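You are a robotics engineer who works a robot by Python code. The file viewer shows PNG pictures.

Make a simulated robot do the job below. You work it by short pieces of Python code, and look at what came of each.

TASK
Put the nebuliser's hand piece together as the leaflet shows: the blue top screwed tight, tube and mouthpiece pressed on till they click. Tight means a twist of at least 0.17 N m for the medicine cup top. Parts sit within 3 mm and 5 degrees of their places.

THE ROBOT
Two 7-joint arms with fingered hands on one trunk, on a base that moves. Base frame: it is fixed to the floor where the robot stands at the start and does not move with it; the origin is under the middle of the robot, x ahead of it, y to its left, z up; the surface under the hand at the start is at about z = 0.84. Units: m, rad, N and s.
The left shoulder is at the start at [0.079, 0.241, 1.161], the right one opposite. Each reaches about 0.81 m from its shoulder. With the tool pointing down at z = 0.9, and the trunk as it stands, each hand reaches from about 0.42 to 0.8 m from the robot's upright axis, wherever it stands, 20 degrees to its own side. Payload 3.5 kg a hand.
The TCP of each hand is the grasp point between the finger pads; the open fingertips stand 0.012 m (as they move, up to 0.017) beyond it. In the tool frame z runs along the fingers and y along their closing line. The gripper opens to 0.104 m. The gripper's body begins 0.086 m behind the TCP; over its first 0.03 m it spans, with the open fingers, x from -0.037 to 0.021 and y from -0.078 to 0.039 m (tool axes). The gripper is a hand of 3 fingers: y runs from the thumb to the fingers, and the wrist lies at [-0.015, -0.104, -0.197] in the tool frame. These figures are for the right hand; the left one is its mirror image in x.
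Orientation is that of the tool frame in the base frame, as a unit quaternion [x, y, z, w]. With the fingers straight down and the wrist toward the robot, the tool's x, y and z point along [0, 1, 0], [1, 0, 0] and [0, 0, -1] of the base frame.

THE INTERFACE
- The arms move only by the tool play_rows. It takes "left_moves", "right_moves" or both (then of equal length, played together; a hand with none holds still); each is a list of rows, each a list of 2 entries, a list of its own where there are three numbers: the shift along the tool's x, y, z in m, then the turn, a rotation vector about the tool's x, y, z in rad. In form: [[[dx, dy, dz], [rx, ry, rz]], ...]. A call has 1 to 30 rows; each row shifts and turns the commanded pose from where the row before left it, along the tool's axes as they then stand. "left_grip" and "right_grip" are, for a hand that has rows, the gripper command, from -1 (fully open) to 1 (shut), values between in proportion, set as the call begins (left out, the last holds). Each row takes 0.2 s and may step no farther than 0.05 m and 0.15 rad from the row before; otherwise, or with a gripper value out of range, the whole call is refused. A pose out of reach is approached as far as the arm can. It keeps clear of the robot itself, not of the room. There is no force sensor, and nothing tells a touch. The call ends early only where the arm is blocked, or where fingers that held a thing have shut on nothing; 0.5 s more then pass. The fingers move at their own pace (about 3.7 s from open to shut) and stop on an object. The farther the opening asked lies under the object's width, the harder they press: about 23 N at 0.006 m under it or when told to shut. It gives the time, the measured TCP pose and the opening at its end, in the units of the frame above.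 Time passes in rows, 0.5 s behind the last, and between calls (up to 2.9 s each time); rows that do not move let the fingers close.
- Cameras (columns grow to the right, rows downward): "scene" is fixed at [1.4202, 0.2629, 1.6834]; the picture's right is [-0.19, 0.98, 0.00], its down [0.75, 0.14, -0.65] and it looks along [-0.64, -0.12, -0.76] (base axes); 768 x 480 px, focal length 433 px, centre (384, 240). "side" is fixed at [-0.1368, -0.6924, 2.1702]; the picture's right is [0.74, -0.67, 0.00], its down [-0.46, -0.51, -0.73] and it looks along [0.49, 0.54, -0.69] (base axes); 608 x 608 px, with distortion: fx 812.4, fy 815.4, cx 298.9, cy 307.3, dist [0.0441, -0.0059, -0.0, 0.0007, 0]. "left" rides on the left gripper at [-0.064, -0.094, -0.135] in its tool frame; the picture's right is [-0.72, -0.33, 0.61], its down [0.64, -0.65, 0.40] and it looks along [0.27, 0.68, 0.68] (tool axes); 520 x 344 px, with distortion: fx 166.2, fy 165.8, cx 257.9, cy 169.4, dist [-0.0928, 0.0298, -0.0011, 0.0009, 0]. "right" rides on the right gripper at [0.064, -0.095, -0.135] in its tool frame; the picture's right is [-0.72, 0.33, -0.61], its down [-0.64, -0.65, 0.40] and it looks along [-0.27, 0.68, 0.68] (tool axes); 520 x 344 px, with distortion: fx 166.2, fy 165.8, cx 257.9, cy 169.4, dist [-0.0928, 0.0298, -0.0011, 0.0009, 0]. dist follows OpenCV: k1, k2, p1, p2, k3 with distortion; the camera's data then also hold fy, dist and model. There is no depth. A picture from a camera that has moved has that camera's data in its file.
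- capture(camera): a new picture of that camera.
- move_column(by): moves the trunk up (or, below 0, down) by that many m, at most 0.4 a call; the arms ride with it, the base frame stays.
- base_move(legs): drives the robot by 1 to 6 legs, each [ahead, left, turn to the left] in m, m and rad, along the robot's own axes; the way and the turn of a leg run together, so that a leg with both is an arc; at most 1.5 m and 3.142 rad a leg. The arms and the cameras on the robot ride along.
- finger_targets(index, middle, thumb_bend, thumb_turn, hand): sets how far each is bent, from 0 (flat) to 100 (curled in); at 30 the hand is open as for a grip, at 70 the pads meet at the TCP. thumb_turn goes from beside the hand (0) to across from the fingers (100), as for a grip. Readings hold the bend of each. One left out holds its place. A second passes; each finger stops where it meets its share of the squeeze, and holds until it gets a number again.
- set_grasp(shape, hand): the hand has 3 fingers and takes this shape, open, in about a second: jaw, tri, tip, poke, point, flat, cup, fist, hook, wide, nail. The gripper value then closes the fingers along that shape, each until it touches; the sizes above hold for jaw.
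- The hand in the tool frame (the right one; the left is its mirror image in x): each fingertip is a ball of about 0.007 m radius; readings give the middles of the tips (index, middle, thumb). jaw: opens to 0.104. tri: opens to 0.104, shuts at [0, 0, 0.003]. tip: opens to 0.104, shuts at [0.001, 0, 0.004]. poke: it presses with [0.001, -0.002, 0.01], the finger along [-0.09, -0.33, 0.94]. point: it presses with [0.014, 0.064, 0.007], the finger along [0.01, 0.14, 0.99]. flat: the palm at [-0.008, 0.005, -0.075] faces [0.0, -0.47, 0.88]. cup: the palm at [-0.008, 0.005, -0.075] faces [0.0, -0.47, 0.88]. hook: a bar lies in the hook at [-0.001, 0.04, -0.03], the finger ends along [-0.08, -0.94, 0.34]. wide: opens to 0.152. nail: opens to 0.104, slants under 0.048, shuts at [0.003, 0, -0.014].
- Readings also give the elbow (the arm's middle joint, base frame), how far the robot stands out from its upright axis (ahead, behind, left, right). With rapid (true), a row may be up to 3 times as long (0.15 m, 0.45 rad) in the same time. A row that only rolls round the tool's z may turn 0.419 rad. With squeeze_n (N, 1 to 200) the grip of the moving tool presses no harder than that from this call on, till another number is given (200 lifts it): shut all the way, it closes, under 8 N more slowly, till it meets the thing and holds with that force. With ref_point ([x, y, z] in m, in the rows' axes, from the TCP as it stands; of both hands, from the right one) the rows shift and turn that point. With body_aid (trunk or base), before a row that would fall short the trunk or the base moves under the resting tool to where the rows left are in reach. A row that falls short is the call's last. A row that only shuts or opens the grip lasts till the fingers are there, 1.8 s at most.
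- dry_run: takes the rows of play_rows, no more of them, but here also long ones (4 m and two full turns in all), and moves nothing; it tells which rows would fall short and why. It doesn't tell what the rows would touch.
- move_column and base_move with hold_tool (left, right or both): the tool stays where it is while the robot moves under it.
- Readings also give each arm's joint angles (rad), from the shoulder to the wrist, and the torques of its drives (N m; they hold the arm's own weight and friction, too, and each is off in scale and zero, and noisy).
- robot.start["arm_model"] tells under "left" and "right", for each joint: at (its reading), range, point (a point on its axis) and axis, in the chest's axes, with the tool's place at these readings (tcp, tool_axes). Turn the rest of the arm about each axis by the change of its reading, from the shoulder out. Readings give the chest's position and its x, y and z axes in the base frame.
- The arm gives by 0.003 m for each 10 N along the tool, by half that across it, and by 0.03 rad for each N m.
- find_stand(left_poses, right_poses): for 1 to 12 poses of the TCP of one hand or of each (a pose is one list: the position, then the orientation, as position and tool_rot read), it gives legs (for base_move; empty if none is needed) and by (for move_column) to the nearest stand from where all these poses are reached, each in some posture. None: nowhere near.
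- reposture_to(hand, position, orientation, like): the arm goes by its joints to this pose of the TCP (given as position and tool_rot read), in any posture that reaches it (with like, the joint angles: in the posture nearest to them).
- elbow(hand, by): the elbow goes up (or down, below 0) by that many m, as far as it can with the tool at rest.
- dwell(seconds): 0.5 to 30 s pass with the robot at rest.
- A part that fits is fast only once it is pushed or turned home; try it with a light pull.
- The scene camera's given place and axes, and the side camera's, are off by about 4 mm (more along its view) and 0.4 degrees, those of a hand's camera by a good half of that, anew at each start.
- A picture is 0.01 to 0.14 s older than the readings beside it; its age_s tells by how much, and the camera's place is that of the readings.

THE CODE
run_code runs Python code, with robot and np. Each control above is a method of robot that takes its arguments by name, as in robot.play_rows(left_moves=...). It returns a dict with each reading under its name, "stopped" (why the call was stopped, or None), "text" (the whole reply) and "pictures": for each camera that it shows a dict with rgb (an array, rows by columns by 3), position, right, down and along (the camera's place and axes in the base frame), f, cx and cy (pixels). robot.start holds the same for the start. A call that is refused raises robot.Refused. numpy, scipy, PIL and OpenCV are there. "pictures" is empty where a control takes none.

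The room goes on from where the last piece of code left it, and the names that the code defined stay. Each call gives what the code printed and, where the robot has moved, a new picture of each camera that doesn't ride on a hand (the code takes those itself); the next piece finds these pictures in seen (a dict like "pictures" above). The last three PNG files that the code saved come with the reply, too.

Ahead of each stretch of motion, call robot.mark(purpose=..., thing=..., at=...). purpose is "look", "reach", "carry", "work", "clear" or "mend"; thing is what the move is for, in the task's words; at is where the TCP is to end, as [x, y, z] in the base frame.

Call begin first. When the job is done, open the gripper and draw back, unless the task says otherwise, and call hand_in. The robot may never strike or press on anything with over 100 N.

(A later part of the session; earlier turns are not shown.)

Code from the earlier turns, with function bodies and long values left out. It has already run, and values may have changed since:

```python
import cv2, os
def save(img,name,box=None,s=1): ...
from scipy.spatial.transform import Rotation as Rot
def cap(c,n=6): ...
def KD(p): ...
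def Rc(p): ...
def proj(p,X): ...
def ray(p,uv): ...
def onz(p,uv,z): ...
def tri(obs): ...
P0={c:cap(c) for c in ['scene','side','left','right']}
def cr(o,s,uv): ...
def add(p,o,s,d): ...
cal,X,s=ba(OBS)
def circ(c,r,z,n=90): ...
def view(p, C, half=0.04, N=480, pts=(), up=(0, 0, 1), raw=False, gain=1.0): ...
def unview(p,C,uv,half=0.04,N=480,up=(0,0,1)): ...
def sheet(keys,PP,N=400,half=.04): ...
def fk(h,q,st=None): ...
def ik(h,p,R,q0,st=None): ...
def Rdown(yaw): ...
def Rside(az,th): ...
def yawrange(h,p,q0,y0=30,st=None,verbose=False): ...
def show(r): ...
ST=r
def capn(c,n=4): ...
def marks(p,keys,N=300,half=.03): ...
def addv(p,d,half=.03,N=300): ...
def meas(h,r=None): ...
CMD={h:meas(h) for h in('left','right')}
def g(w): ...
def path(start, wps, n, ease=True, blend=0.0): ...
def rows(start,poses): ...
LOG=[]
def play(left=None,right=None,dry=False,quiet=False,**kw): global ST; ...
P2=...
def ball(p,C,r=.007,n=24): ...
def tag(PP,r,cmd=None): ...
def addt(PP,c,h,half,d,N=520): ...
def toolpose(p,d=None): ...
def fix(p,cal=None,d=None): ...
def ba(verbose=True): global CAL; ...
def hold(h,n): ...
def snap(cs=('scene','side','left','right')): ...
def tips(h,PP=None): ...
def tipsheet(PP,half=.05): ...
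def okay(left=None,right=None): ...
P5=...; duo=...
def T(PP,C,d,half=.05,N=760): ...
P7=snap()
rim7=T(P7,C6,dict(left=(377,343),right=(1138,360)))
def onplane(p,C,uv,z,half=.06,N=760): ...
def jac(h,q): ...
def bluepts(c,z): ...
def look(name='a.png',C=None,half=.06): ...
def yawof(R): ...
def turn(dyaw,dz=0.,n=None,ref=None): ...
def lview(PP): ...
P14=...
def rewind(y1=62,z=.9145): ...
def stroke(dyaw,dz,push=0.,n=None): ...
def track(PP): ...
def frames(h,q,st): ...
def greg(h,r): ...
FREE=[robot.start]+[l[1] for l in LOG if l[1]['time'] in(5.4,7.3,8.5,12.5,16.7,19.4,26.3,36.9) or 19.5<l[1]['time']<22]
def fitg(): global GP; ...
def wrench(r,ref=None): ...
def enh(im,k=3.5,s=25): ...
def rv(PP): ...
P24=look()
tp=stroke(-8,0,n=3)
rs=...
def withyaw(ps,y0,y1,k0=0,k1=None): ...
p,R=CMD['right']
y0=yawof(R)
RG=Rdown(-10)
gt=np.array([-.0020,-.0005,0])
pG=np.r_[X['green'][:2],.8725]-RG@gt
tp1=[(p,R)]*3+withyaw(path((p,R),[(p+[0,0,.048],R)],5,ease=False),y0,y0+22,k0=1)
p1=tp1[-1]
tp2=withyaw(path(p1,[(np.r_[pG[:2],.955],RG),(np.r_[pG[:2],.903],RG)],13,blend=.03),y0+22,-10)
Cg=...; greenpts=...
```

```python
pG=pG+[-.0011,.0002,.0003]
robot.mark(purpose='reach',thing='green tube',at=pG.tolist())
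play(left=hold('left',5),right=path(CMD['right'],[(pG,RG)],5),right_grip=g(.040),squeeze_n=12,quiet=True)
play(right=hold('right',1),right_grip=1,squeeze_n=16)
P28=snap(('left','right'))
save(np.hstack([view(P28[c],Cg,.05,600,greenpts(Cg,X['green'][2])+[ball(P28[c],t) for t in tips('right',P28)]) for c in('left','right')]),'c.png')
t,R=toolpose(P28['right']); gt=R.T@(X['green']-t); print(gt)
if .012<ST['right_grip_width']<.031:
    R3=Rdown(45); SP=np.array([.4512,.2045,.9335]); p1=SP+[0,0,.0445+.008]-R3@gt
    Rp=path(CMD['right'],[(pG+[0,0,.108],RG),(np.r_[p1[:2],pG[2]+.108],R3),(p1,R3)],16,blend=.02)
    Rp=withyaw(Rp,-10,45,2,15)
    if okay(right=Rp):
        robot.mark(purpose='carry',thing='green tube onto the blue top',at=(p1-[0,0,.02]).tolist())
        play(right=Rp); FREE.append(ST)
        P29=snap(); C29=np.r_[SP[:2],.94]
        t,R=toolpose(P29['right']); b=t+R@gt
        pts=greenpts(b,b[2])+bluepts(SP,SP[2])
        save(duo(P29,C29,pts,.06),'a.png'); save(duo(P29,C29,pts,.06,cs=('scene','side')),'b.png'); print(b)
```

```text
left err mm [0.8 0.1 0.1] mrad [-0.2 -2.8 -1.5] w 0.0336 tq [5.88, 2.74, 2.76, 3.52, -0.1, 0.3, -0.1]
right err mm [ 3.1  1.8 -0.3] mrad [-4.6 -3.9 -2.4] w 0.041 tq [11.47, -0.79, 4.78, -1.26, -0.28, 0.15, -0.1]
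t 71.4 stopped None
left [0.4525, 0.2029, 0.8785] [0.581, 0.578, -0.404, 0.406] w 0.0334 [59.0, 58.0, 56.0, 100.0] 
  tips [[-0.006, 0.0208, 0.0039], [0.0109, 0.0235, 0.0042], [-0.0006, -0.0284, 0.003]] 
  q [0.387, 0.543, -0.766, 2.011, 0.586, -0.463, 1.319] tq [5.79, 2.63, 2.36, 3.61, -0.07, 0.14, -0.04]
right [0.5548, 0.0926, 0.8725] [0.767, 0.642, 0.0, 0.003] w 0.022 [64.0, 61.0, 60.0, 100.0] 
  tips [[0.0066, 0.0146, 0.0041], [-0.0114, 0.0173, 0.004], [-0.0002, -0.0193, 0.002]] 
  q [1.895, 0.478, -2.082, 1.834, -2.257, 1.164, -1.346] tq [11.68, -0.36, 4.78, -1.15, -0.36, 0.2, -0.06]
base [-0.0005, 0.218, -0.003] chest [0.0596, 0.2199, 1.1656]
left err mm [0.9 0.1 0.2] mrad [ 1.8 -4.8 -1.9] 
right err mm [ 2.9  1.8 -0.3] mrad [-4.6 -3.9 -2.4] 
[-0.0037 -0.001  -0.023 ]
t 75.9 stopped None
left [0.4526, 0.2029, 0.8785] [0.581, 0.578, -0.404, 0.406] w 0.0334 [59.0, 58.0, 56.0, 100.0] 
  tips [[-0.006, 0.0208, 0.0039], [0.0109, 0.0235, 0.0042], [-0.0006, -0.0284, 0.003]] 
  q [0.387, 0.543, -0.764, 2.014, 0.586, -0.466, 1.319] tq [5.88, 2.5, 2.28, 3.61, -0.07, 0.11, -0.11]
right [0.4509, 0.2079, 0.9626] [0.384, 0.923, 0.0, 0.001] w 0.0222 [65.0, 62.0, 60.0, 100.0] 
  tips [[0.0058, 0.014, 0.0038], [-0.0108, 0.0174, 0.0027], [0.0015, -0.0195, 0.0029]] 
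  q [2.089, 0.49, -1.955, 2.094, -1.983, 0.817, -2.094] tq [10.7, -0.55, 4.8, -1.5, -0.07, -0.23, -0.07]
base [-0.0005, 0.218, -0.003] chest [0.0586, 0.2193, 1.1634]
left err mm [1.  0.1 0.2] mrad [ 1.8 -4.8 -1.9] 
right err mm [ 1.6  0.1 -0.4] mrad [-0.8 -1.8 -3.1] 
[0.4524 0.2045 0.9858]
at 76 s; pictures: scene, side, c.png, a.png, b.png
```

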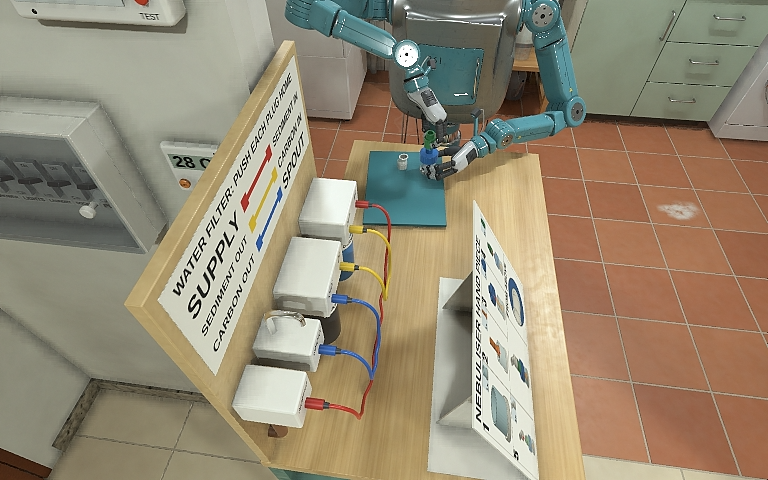

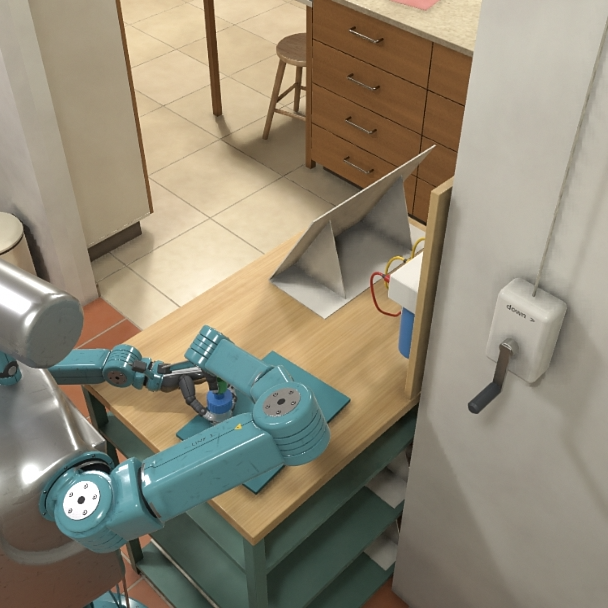

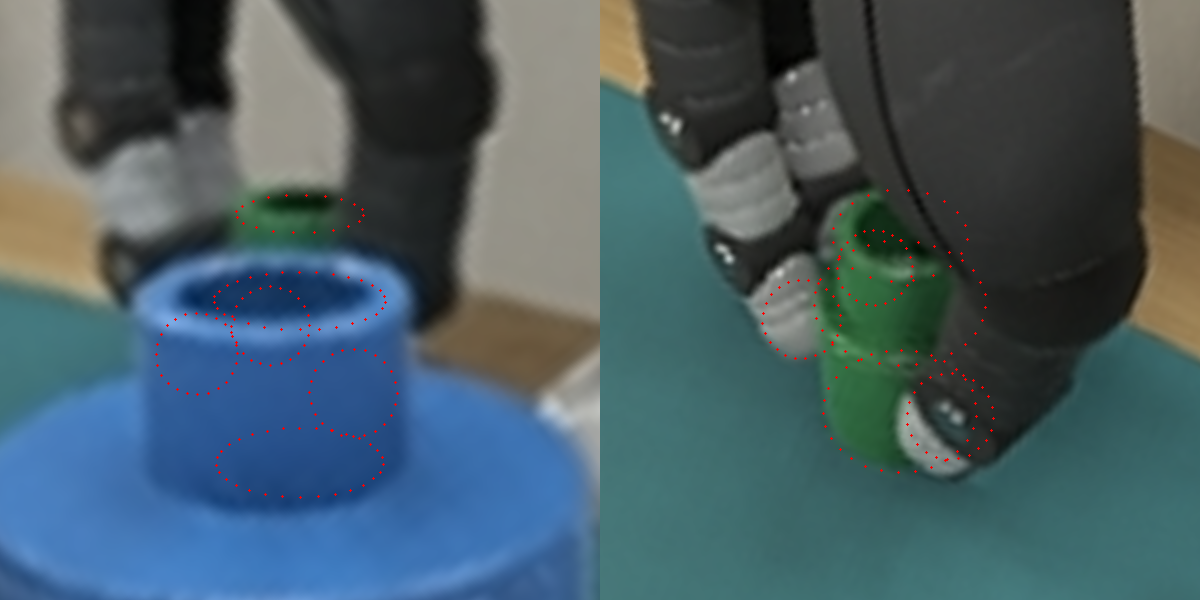

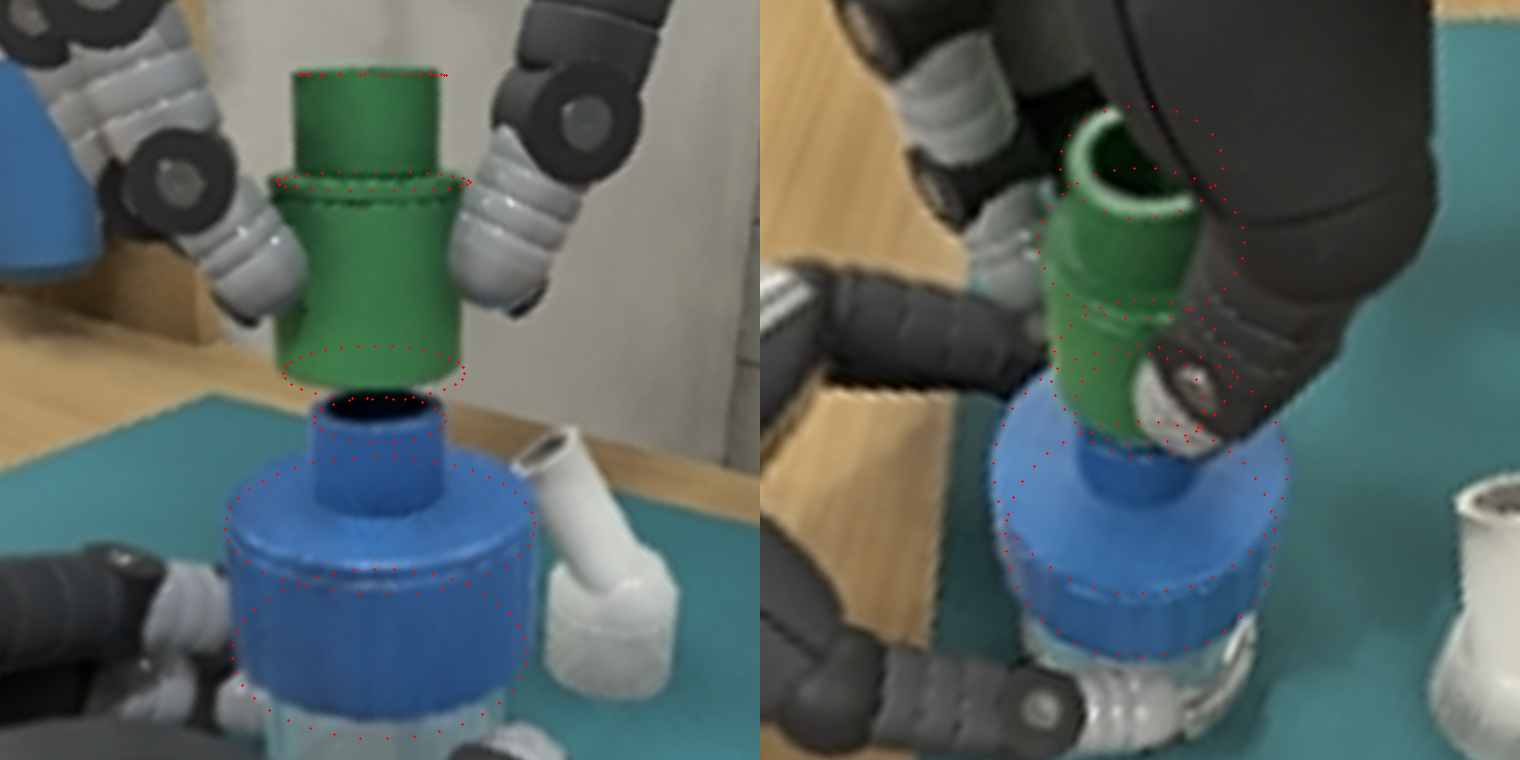

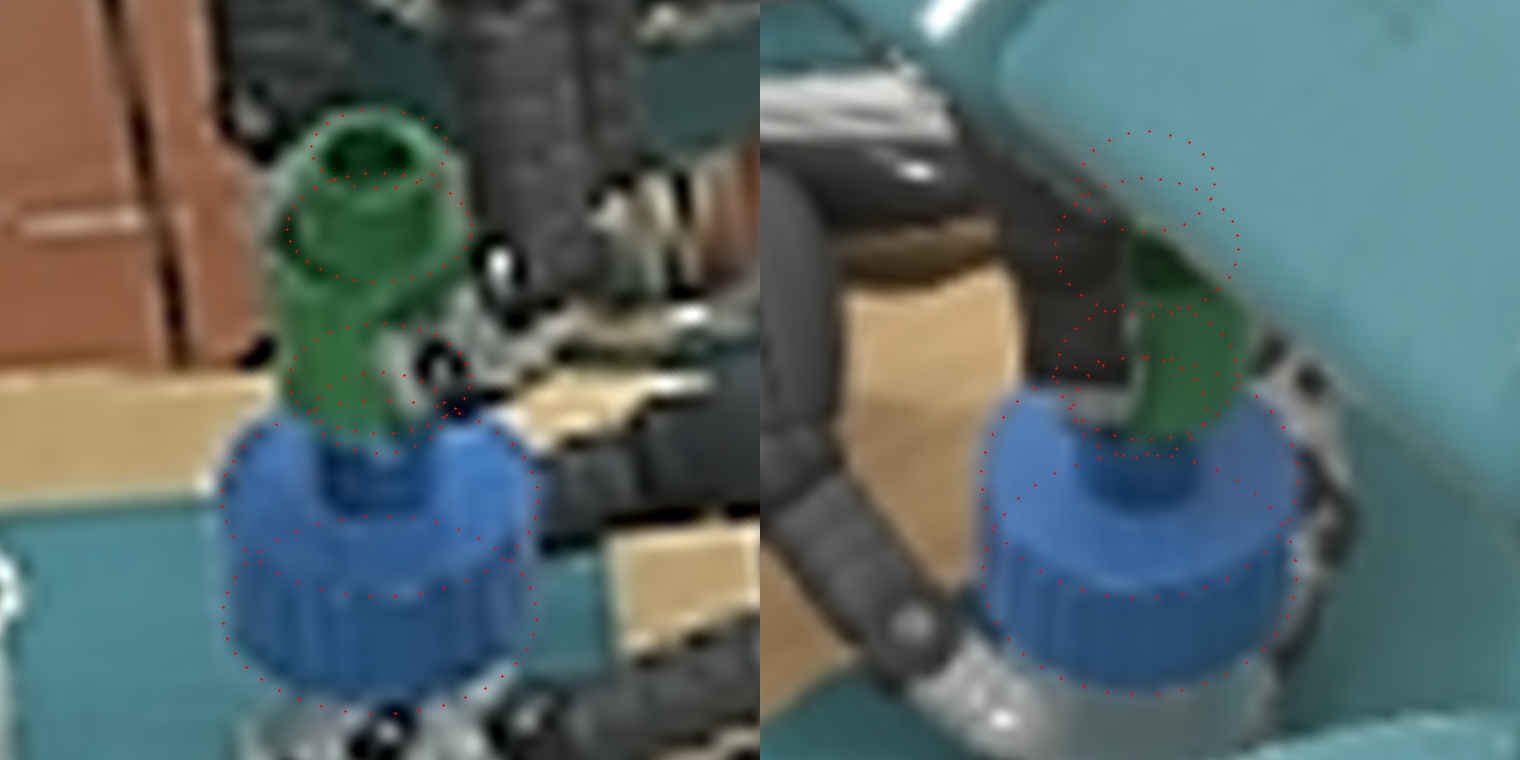

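```python
g1=T(P29,C29,dict(left=(366,70),right=(1143,160)),.06)
b1=T(P29,C29,dict(left=(379,495),right=(1137,460)),.06)
b2=T(P29,C29,dict(left=(381,518),right=(1139,477)),.06)
T(P29,C29,dict(left=(366,70),scene=(369,156)),.06)
T(P29,C29,dict(left=(379,495),scene=(376,476)),.06)
T(P29,C29,dict(left=(379,495),side=(1137,466)),.06)
print(g1-b1)
def bluepts(c,z): return [circ(c,.0105,z,20),circ(c,.0105,z-.014,20),circ(c,.0253,z-.0165,40),circ(c,.0253,z-.040,40)]
pts=bluepts(b1,b1[2]+.014)+[circ(b1,.024,.862,40),circ(b1,.024,.8505,40)]
Cb=np.r_[b1[:2],.89]
save(duo(P29,Cb,pts,.05),'a.png'); save(duo(P29,Cb,pts,.05,cs=('scene','side')),'b.png')
save(duo(P29,g1-[0,0,.025],greenpts(g1,g1[2]),.04),'c.png')
```

```text
[0.4531 0.2047 0.986 ] [array([0.2, 0.9]), array([ 0.5, -0.5])]
[0.45   0.2051 0.9202] [array([0.3, 0.9]), array([ 0.6, -0.4])]
[0.4496 0.2047 0.9159] [array([0.4, 1.1]), array([ 0.7, -0.5])]
[0.4553 0.203  0.9865] [array([-0.,  0.]), array([-0., -0.])]
[0.4513 0.2042 0.9204] [array([ 0.5, -0. ]), array([0.1, 0.1])]
[0.4509 0.2045 0.9199] [array([0.1, 0.5]), array([ 0.1, -0.2])]
[ 0.0031 -0.0004  0.0658]
at 76 s; pictures: a.png, b.png, c.png
```

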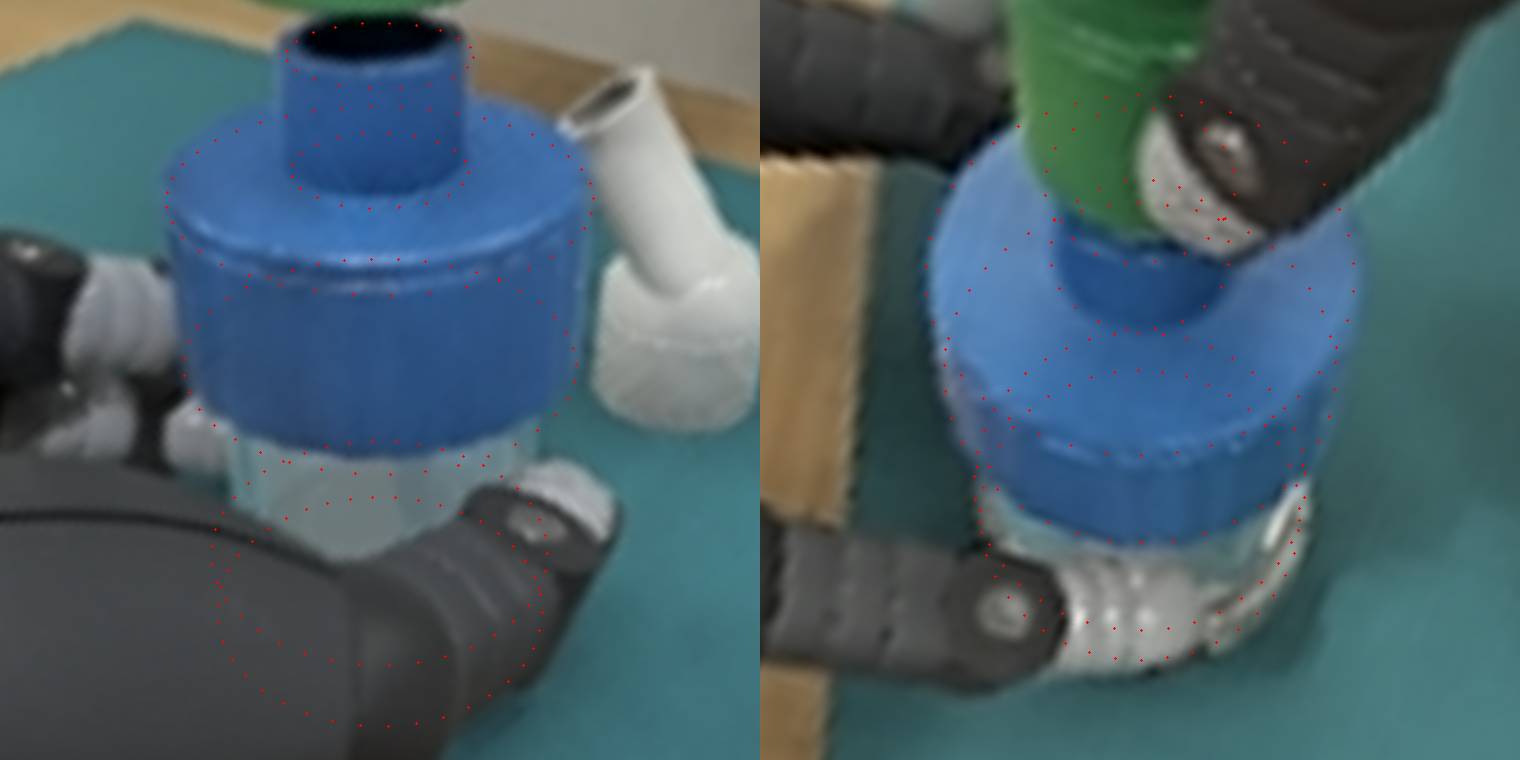

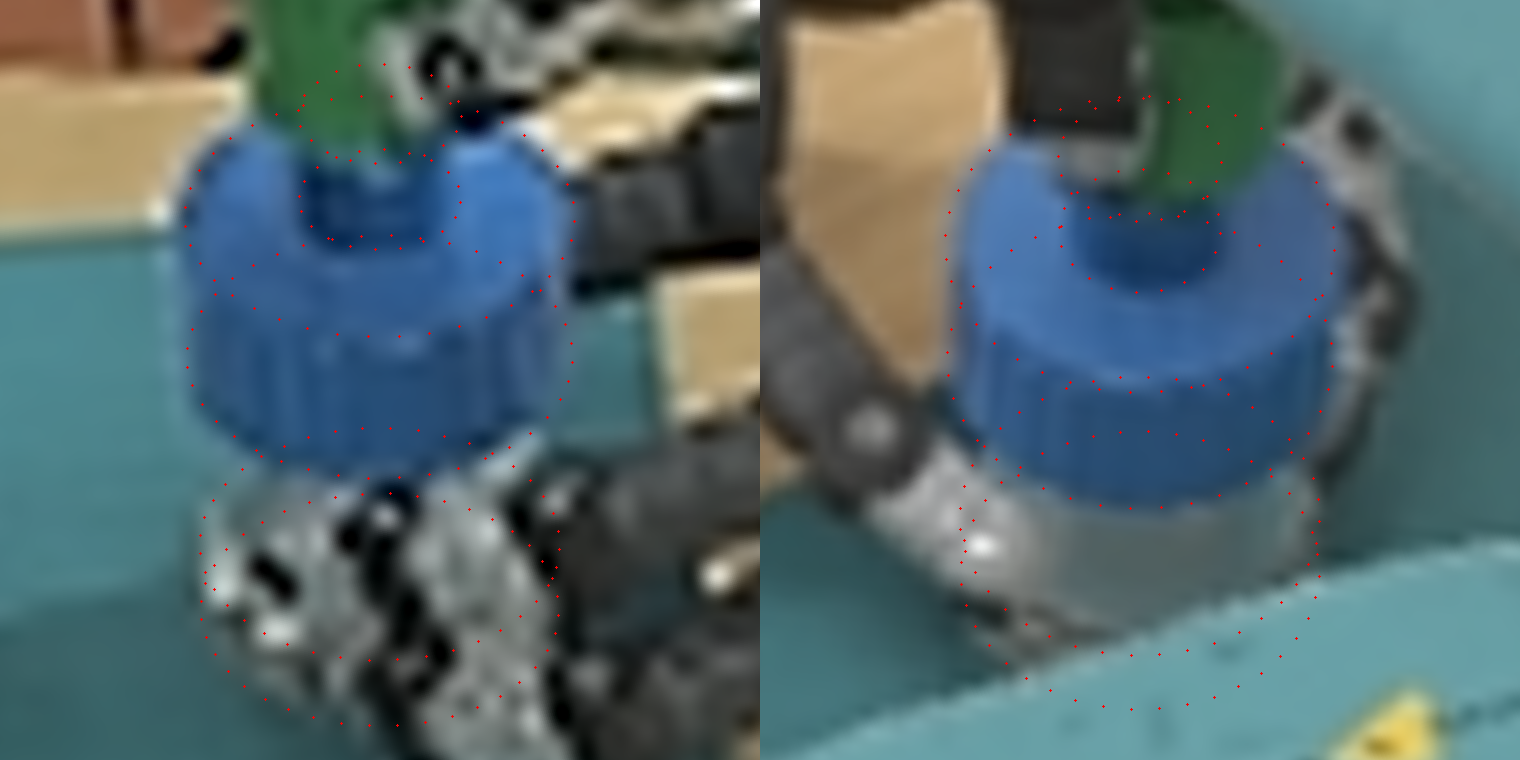

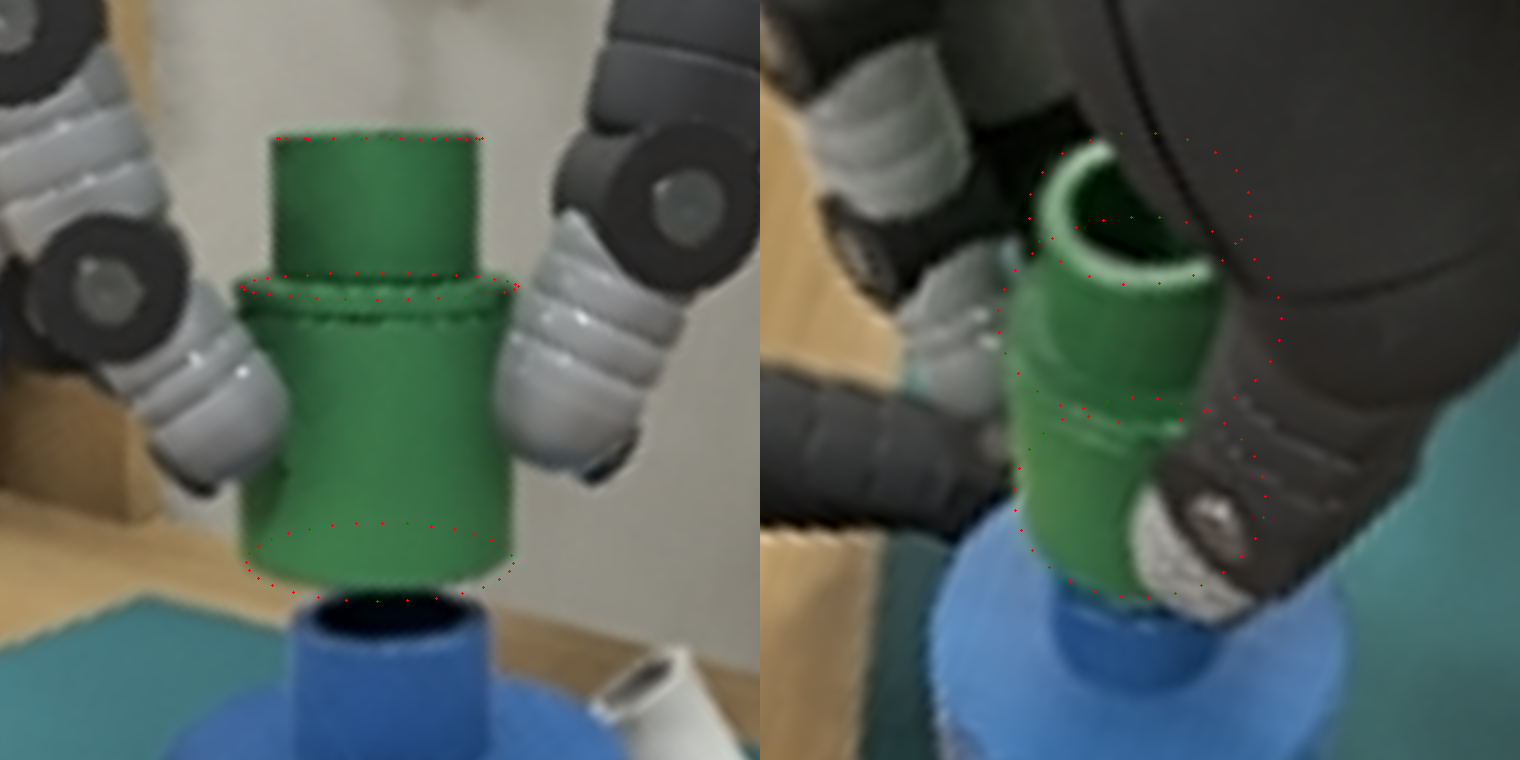

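```python
t,R=toolpose(P29['right']); gt=R.T@(g1+[0,0,.0005]-t); print(gt)
pa=CMD['right'][0]+[-.0026,.0005,-.004]; pb=np.r_[pa[:2],CMD['right'][0][2]-.013]
robot.mark(purpose='carry',thing='green tube onto the blue top',at=np.r_[pa[:2],.941].tolist())
play(right=path(CMD['right'],[(pa,R3),(pb,R3)],5),quiet=True); w=wrench(ST)[0]; print('WRENCH',np.round(w,2))
if w[2]>-3:
    pb=pb-[0,0,.008]
    play(right=path(CMD['right'],[(pb,R3)],4),quiet=True,squeeze_n=200,right_grip=1); w=wrench(ST)[0]; print('WRENCH',np.round(w,2))
def lookg(name='a.png'):
    PP=snap(('left','right')); t,R=toolpose(PP['right']); b=t+R@gt
    save(duo(PP,C29,greenpts(b,b[2]),.045),name); print('green top by hand',b,'cmd',CMD['right'][0]); return PP
P30=lookg()
```

```text
[-0.004  -0.0005 -0.0237]
left err mm [ 0.6 -0.3  1.2] mrad [ 1.8 -4.8 -1.9] w 0.033 tq [5.7, 2.6, 2.41, 3.43, -0.12, -0.01, -0.08]
right err mm [ 1.3 -0.5  1.5] mrad [ 1.1 -2.6 -3.1] w 0.023 tq [10.04, -0.25, 4.73, -1.21, -0.29, -0.08, -0.04]
WRENCH [ 0.04 -0.05 -0.73 -0.01 -0.1  -0.07]
left err mm [ 0.5 -0.4  1.2] mrad [ 1.8 -4.8 -1.9] w 0.033 tq [5.66, 2.54, 2.26, 3.47, -0.07, 0.07, -0.1]
right err mm [2.1 0.1 1.5] mrad [ 1.1 -2.6 -3.1] w 0.0217 tq [9.52, -0.42, 4.11, -2.0, -0.13, 0.05, -0.15]
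WRENCH [ 1.96  0.09 -2.57 -0.08  0.2   0.11]
green top by hand [0.4512 0.2052 0.966 ] cmd [0.4467 0.2083 0.942 ]
at 79 s; pictures: scene, side, a.png
```

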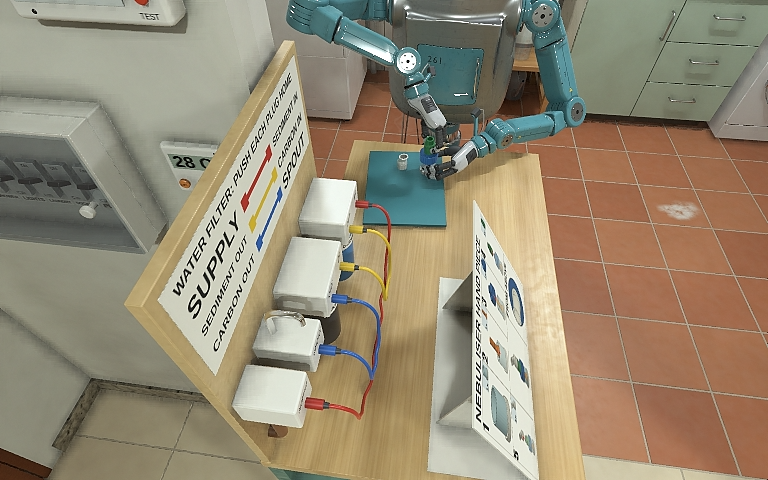

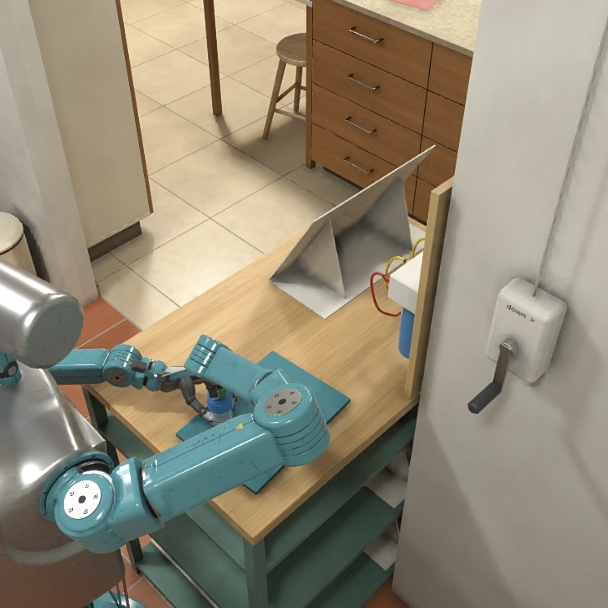

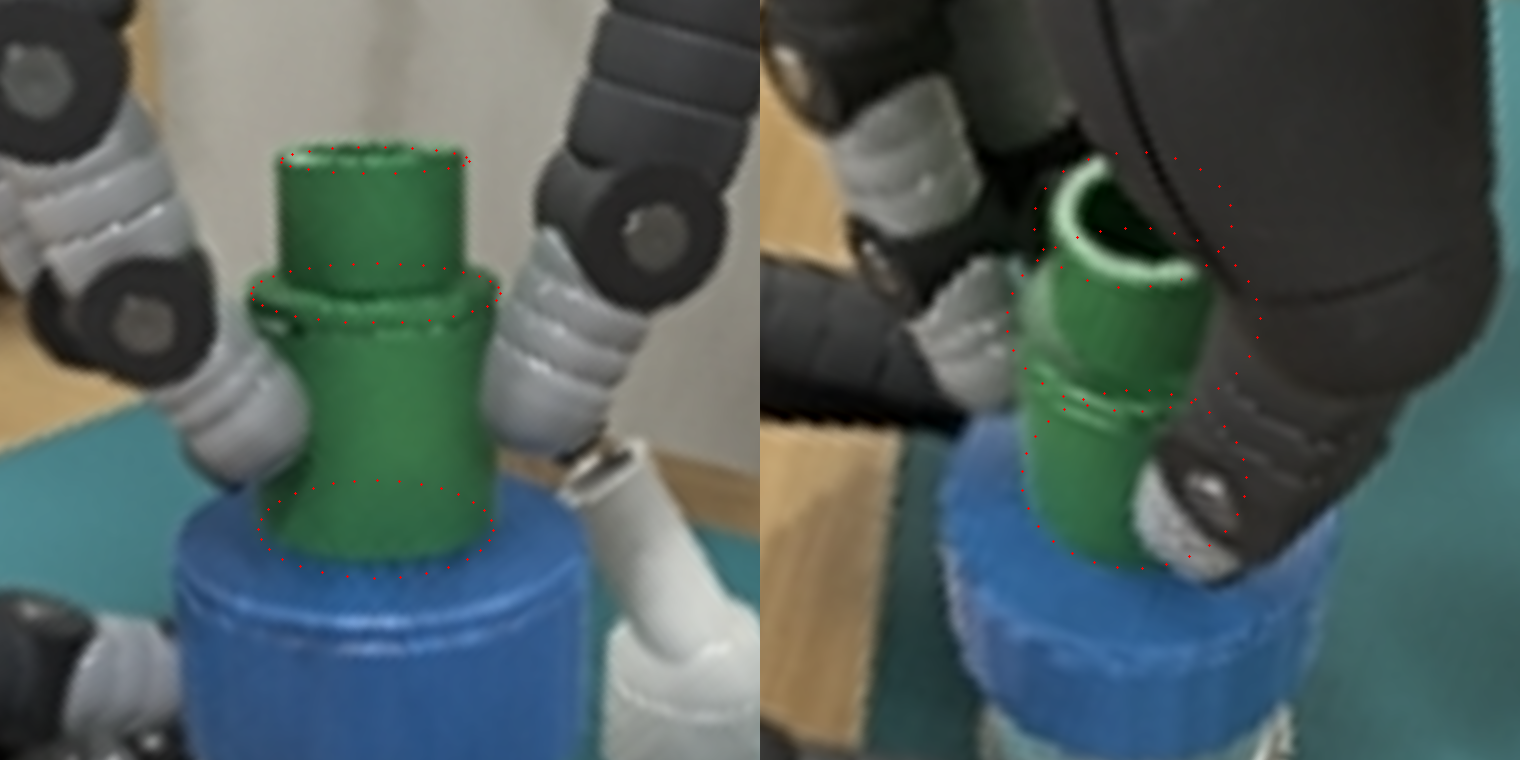

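```python
def mktrack(PP0,C,half,boxes):
    def lv(PP):
        p=dict(PP0['left']); p['rgb']=PP['left']['rgb']; return view(p,C,half,760).astype(np.float32)
    ref=lv(PP0); sc=380/half/1000
    def f(PP):
        pad=np.pad(lv(PP),((80,80),(80,80),(0,0)),mode='edge'); o={}
        for k,(x0,y0,x1,y1) in boxes.items():
            m=cv2.matchTemplate(pad[y0:y1+160,x0+40:x1+120],ref[y0:y1,x0:x1],cv2.TM_CCOEFF_NORMED)
            _,v,_,l=cv2.minMaxLoc(m); o[k]=(round((l[0]-40)/sc,2),round((l[1]-80)/sc,2),round(v,2))
        print('right/down mm',o); return o
    return f
trg=mktrack(P30,C29,.045,dict(green=(265,130,480,200),blue=(250,600,520,670),mouth=(600,430,700,520)))
robot.mark(purpose='work',thing='green tube: press it on till it clicks',at=(CMD['right'][0]-[0,0,.003]).tolist())
for k in range(2):
    pb=CMD['right'][0]-[0,0,.004]
    play(right=path(CMD['right'],[(pb,R3)],3),quiet=True); w=wrench(ST)[0]; print('WRENCH',np.round(w,2))
    P31=lookg('ab'[k]+'.png'); trg(P31)
    if w[2]<-20 or ST['stopped']: break
```

```text
left err mm [ 0.4 -0.5  1.1] mrad [ 1.8 -4.8 -1.9] w 0.0339 tq [5.99, 2.8, 1.87, 3.63, 0.1, 0.21, -0.09]
right err mm [2.1 1.  3.2] mrad [ 2.2 -5.2 -3.1] w 0.0192 tq [8.15, -0.29, 2.05, -2.54, -0.18, 0.62, -0.27]
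WRENCH [ 4.21 -0.3  -7.99 -0.08  0.18  0.13]
green top by hand [0.4505 0.2059 0.9639] cmd [0.4467 0.2083 0.938 ]
right/down mm {'green': (-0.12, 1.07, 0.98), 'blue': (0.0, 0.12, 0.94), 'mouth': (-0.12, 0.12, 0.98)}
left err mm [ 0.1 -0.4  1.1] mrad [ 1.8 -4.8 -1.9] w 0.0339 tq [5.72, 2.75, 2.24, 4.2, 0.05, 0.21, -0.06]
right err mm [-0.3  0.5  8. ] mrad [ 3.2 -7.8 -0.5] w 0.0192 tq [6.75, -0.28, 0.29, -2.43, -0.2, 0.96, -0.24]
WRENCH [  5.01   0.07 -13.07  -0.02   0.01  -0.01]
green top by hand [0.4495 0.2059 0.9626] cmd [0.4467 0.2083 0.934 ]
right/down mm {'green': (0.12, 1.66, 0.94), 'blue': (-0.12, 1.18, 0.87), 'mouth': (-0.12, 0.24, 0.94)}
at 80 s; pictures: scene, side, a.png, b.png
```

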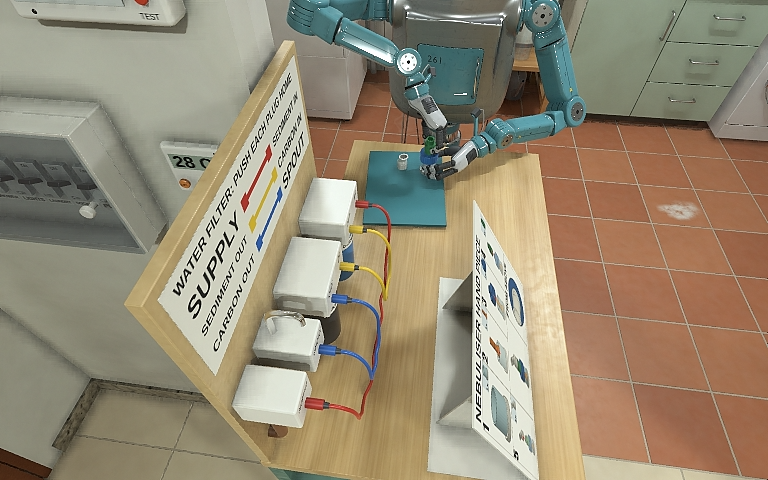

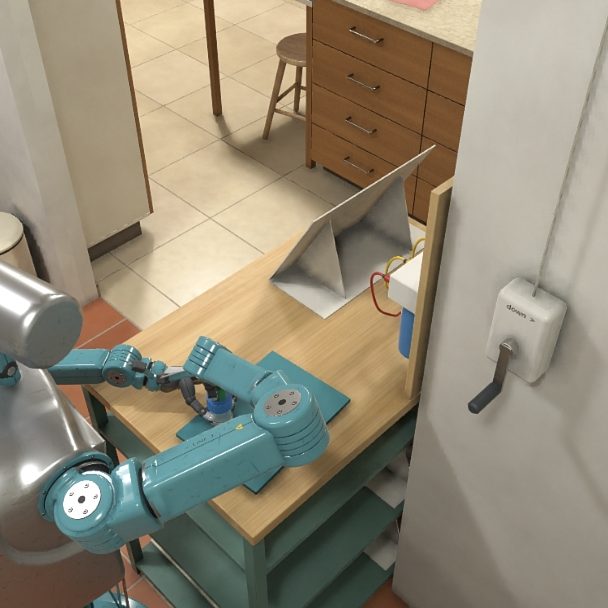

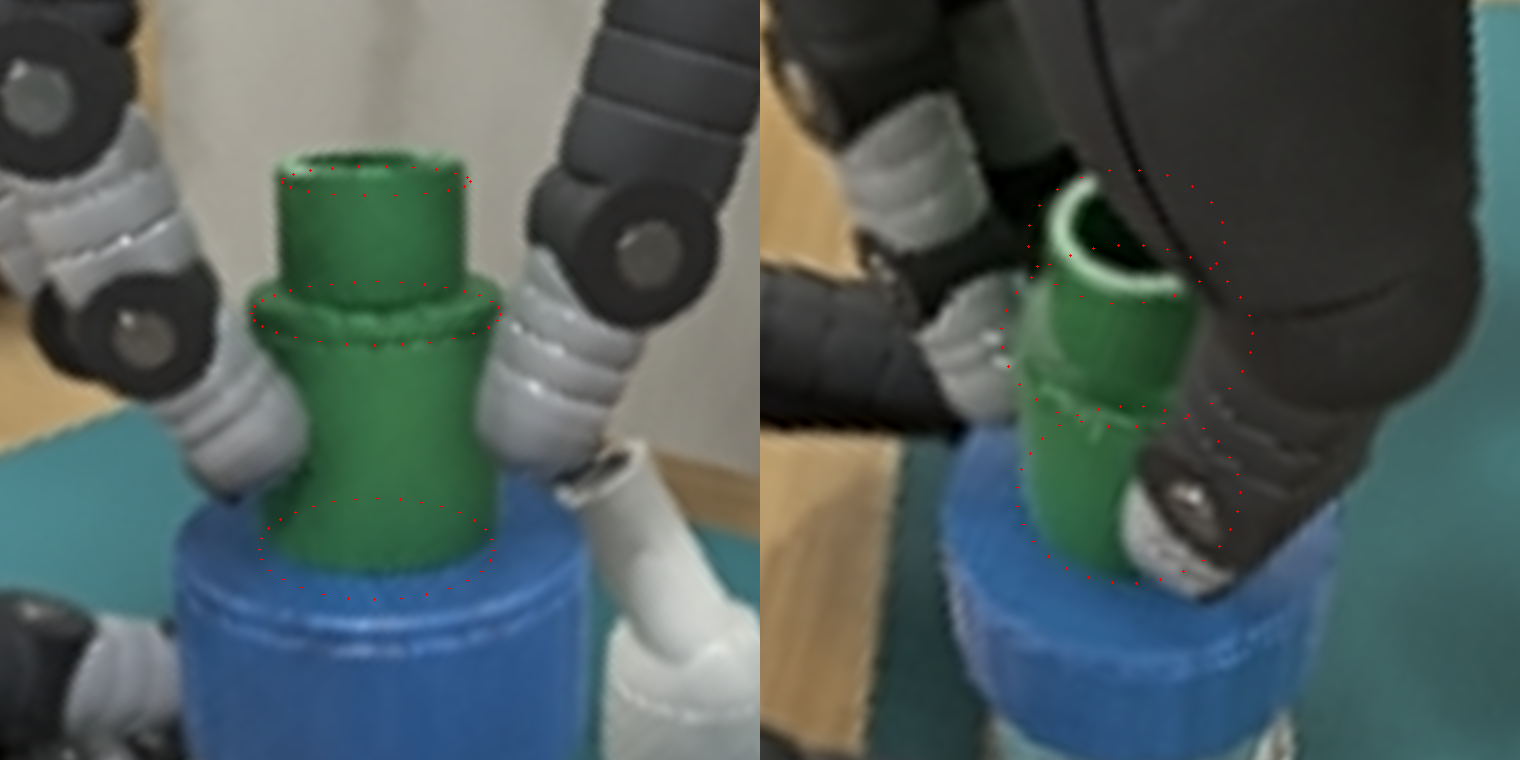

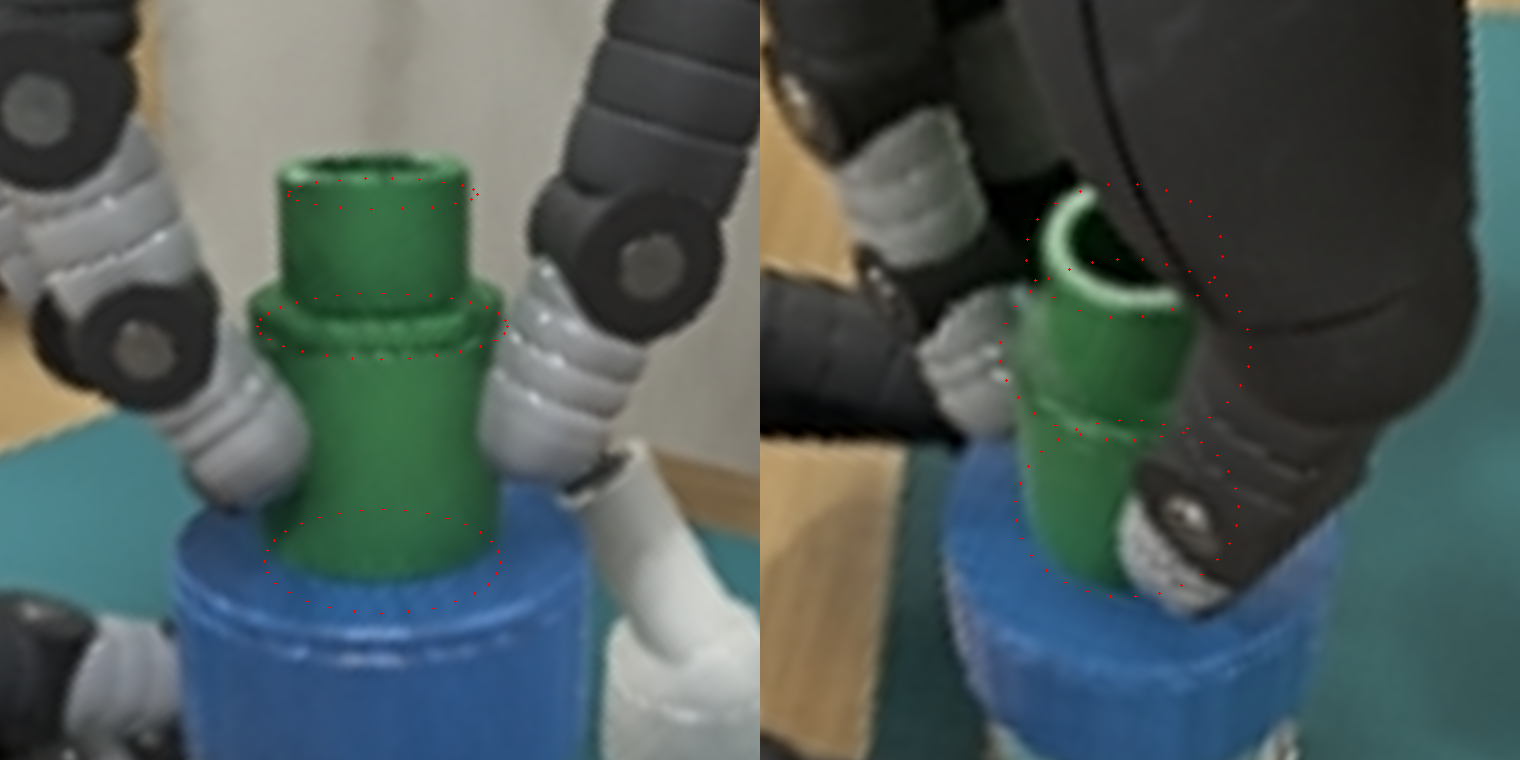

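```python
pb=CMD['right'][0]+[-.0012,0,-.004]
play(right=path(CMD['right'],[(pb,R3)],3),quiet=True); print('WRENCH',np.round(wrench(ST)[0],2))
P32=lookg('a.png'); trg(P32)
pu=np.r_[pb[:2],.9455]
robot.mark(purpose='work',thing='green tube: light pull to check the click',at=pu.tolist())
play(right=path(CMD['right'],[(pu,R3)],5),quiet=True); print('WRENCH',np.round(wrench(ST)[0],2))
P33=lookg('b.png'); trg(P33)
```

```text
left err mm [-0.6  0.2  0.6] mrad [ 5.7 -4.7 -1.9] w 0.034 tq [5.12, 1.8, 2.11, 4.05, 0.03, 0.26, -0.05]
right err mm [ 0.5  1.2 10.8] mrad [ 6.9 -9.4 -2.3] w 0.019 tq [4.44, -0.12, -1.7, -2.03, 0.0, 1.17, -0.3]
WRENCH [  5.43   0.2  -19.11   0.11  -0.03   0.05]
green top by hand [0.4486 0.206  0.9599] cmd [0.4455 0.2083 0.93  ]
right/down mm {'green': (0.71, 2.01, 0.92), 'blue': (0.47, 1.89, 0.82), 'mouth': (-0.24, 0.0, 0.91)}
left err mm [-0.4 -0.3  1.1] mrad [-0.2 -0.5 -3.1] w 0.0338 tq [6.2, 3.46, 2.52, 2.64, -0.23, -0.09, -0.12]
right err mm [ 1.7  0.4 -1.6] mrad [-0.8 -1.8 -3.1] w 0.0191 tq [12.21, -0.57, 7.2, -1.4, -0.19, -0.54, 0.05]
WRENCH [-1.23  0.06  6.42 -0.14  0.13 -0.04]
green top by hand [0.4493 0.2052 0.968 ] cmd [0.4455 0.2083 0.9455]
right/down mm {'green': (0.0, 0.36, 0.99), 'blue': (0.24, -0.83, 0.84), 'mouth': (-0.36, 0.24, 0.97)}
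at 83 s; pictures: scene, side, a.png, b.png
```

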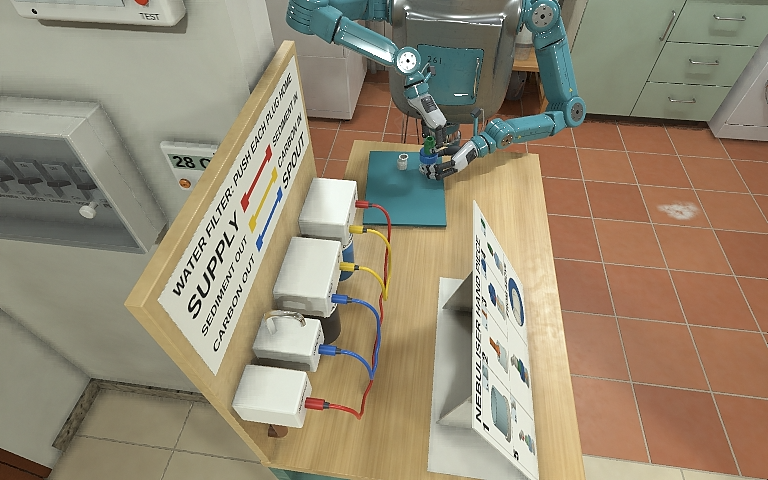

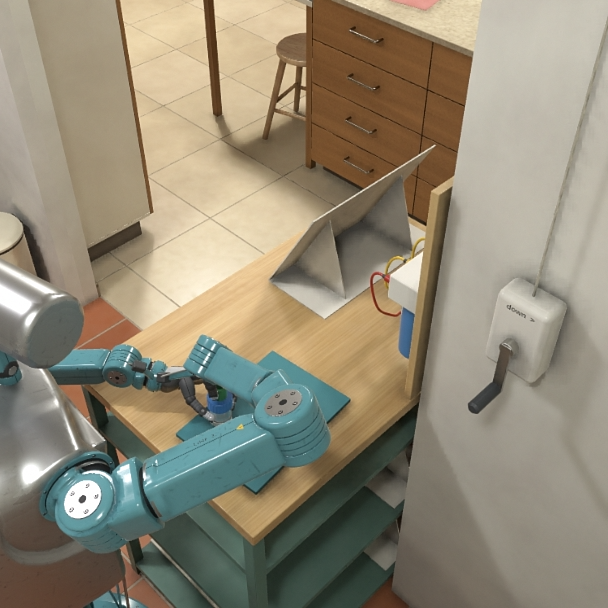

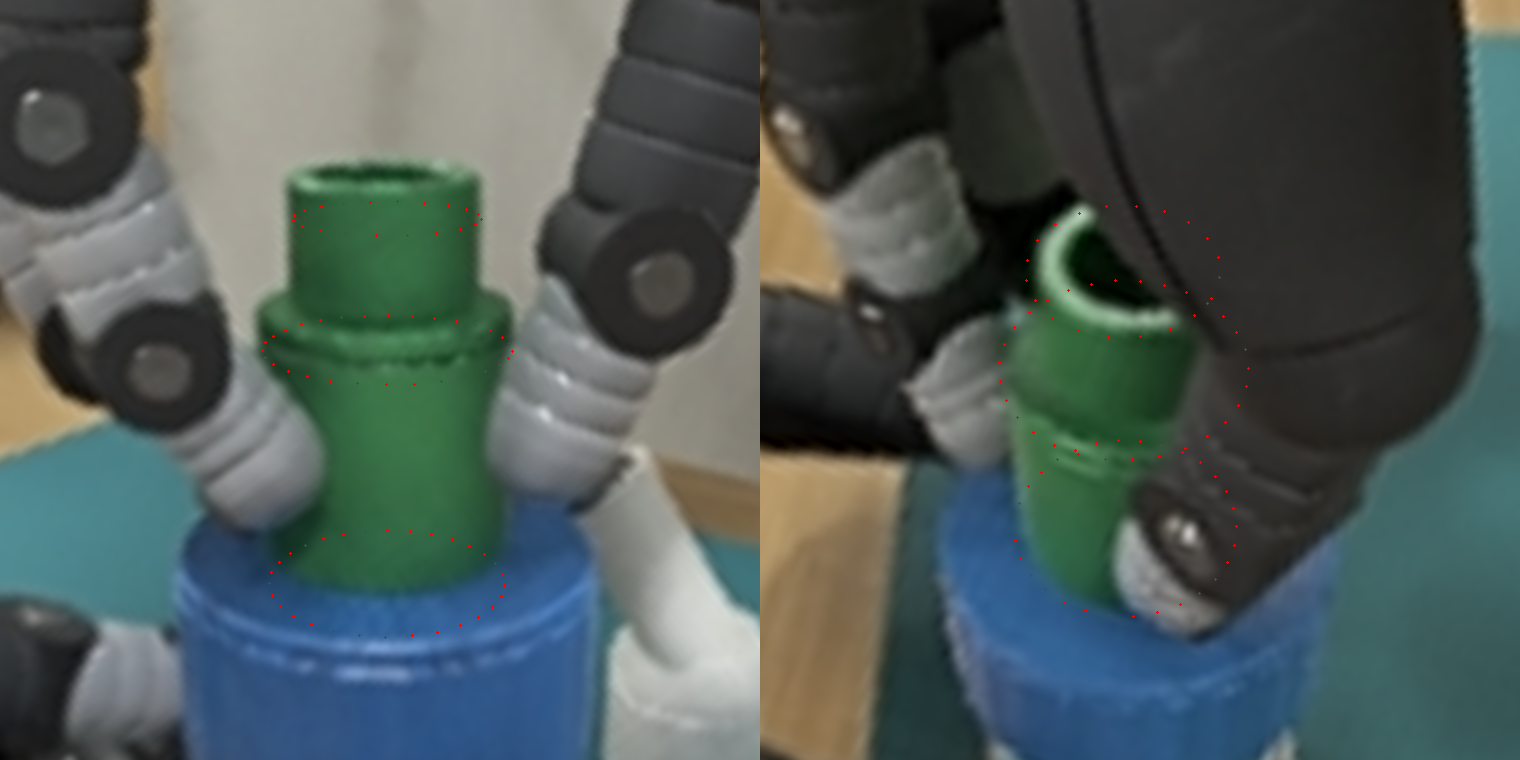

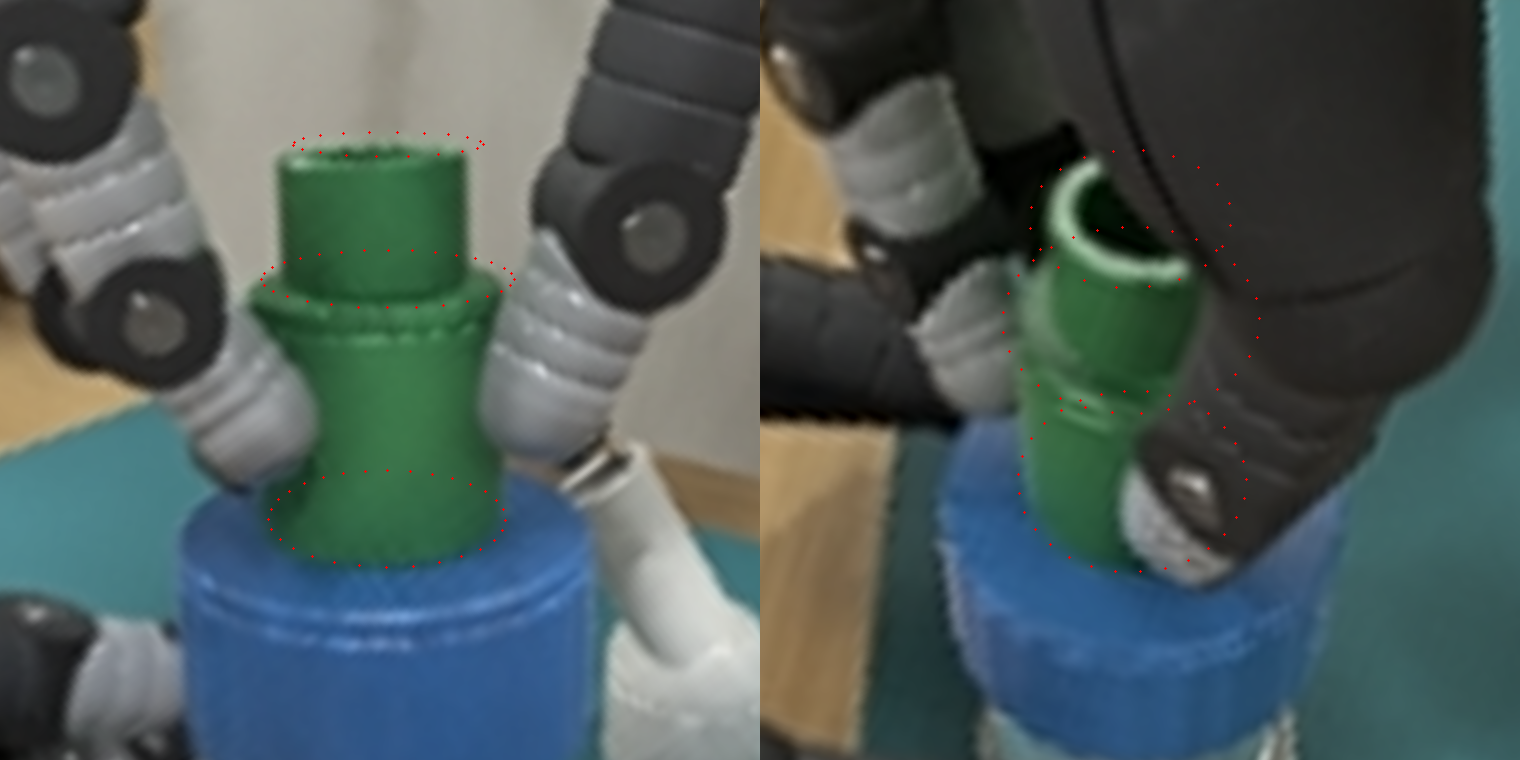

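```python
MC=np.array([.4455,.1293])
def mouthpts(c,z0,az=None):
    pts=[circ(c,.0143,z0,30),circ(c,.0143,z0+.018,30)]
    return pts
Cm=np.r_[MC,.875]
vs=[P2['left'],P2['right'],P7['left'],P5['right'],P14['right'],P0['side']]
ims=[view(p,Cm,.04,520,mouthpts(MC,.8505)+[X['mouth']]) for p in vs]
save(np.vstack([np.hstack(ims[:3]),np.hstack(ims[3:])]),'a.png')
```

```text
at 83 s; pictures: a.png
```

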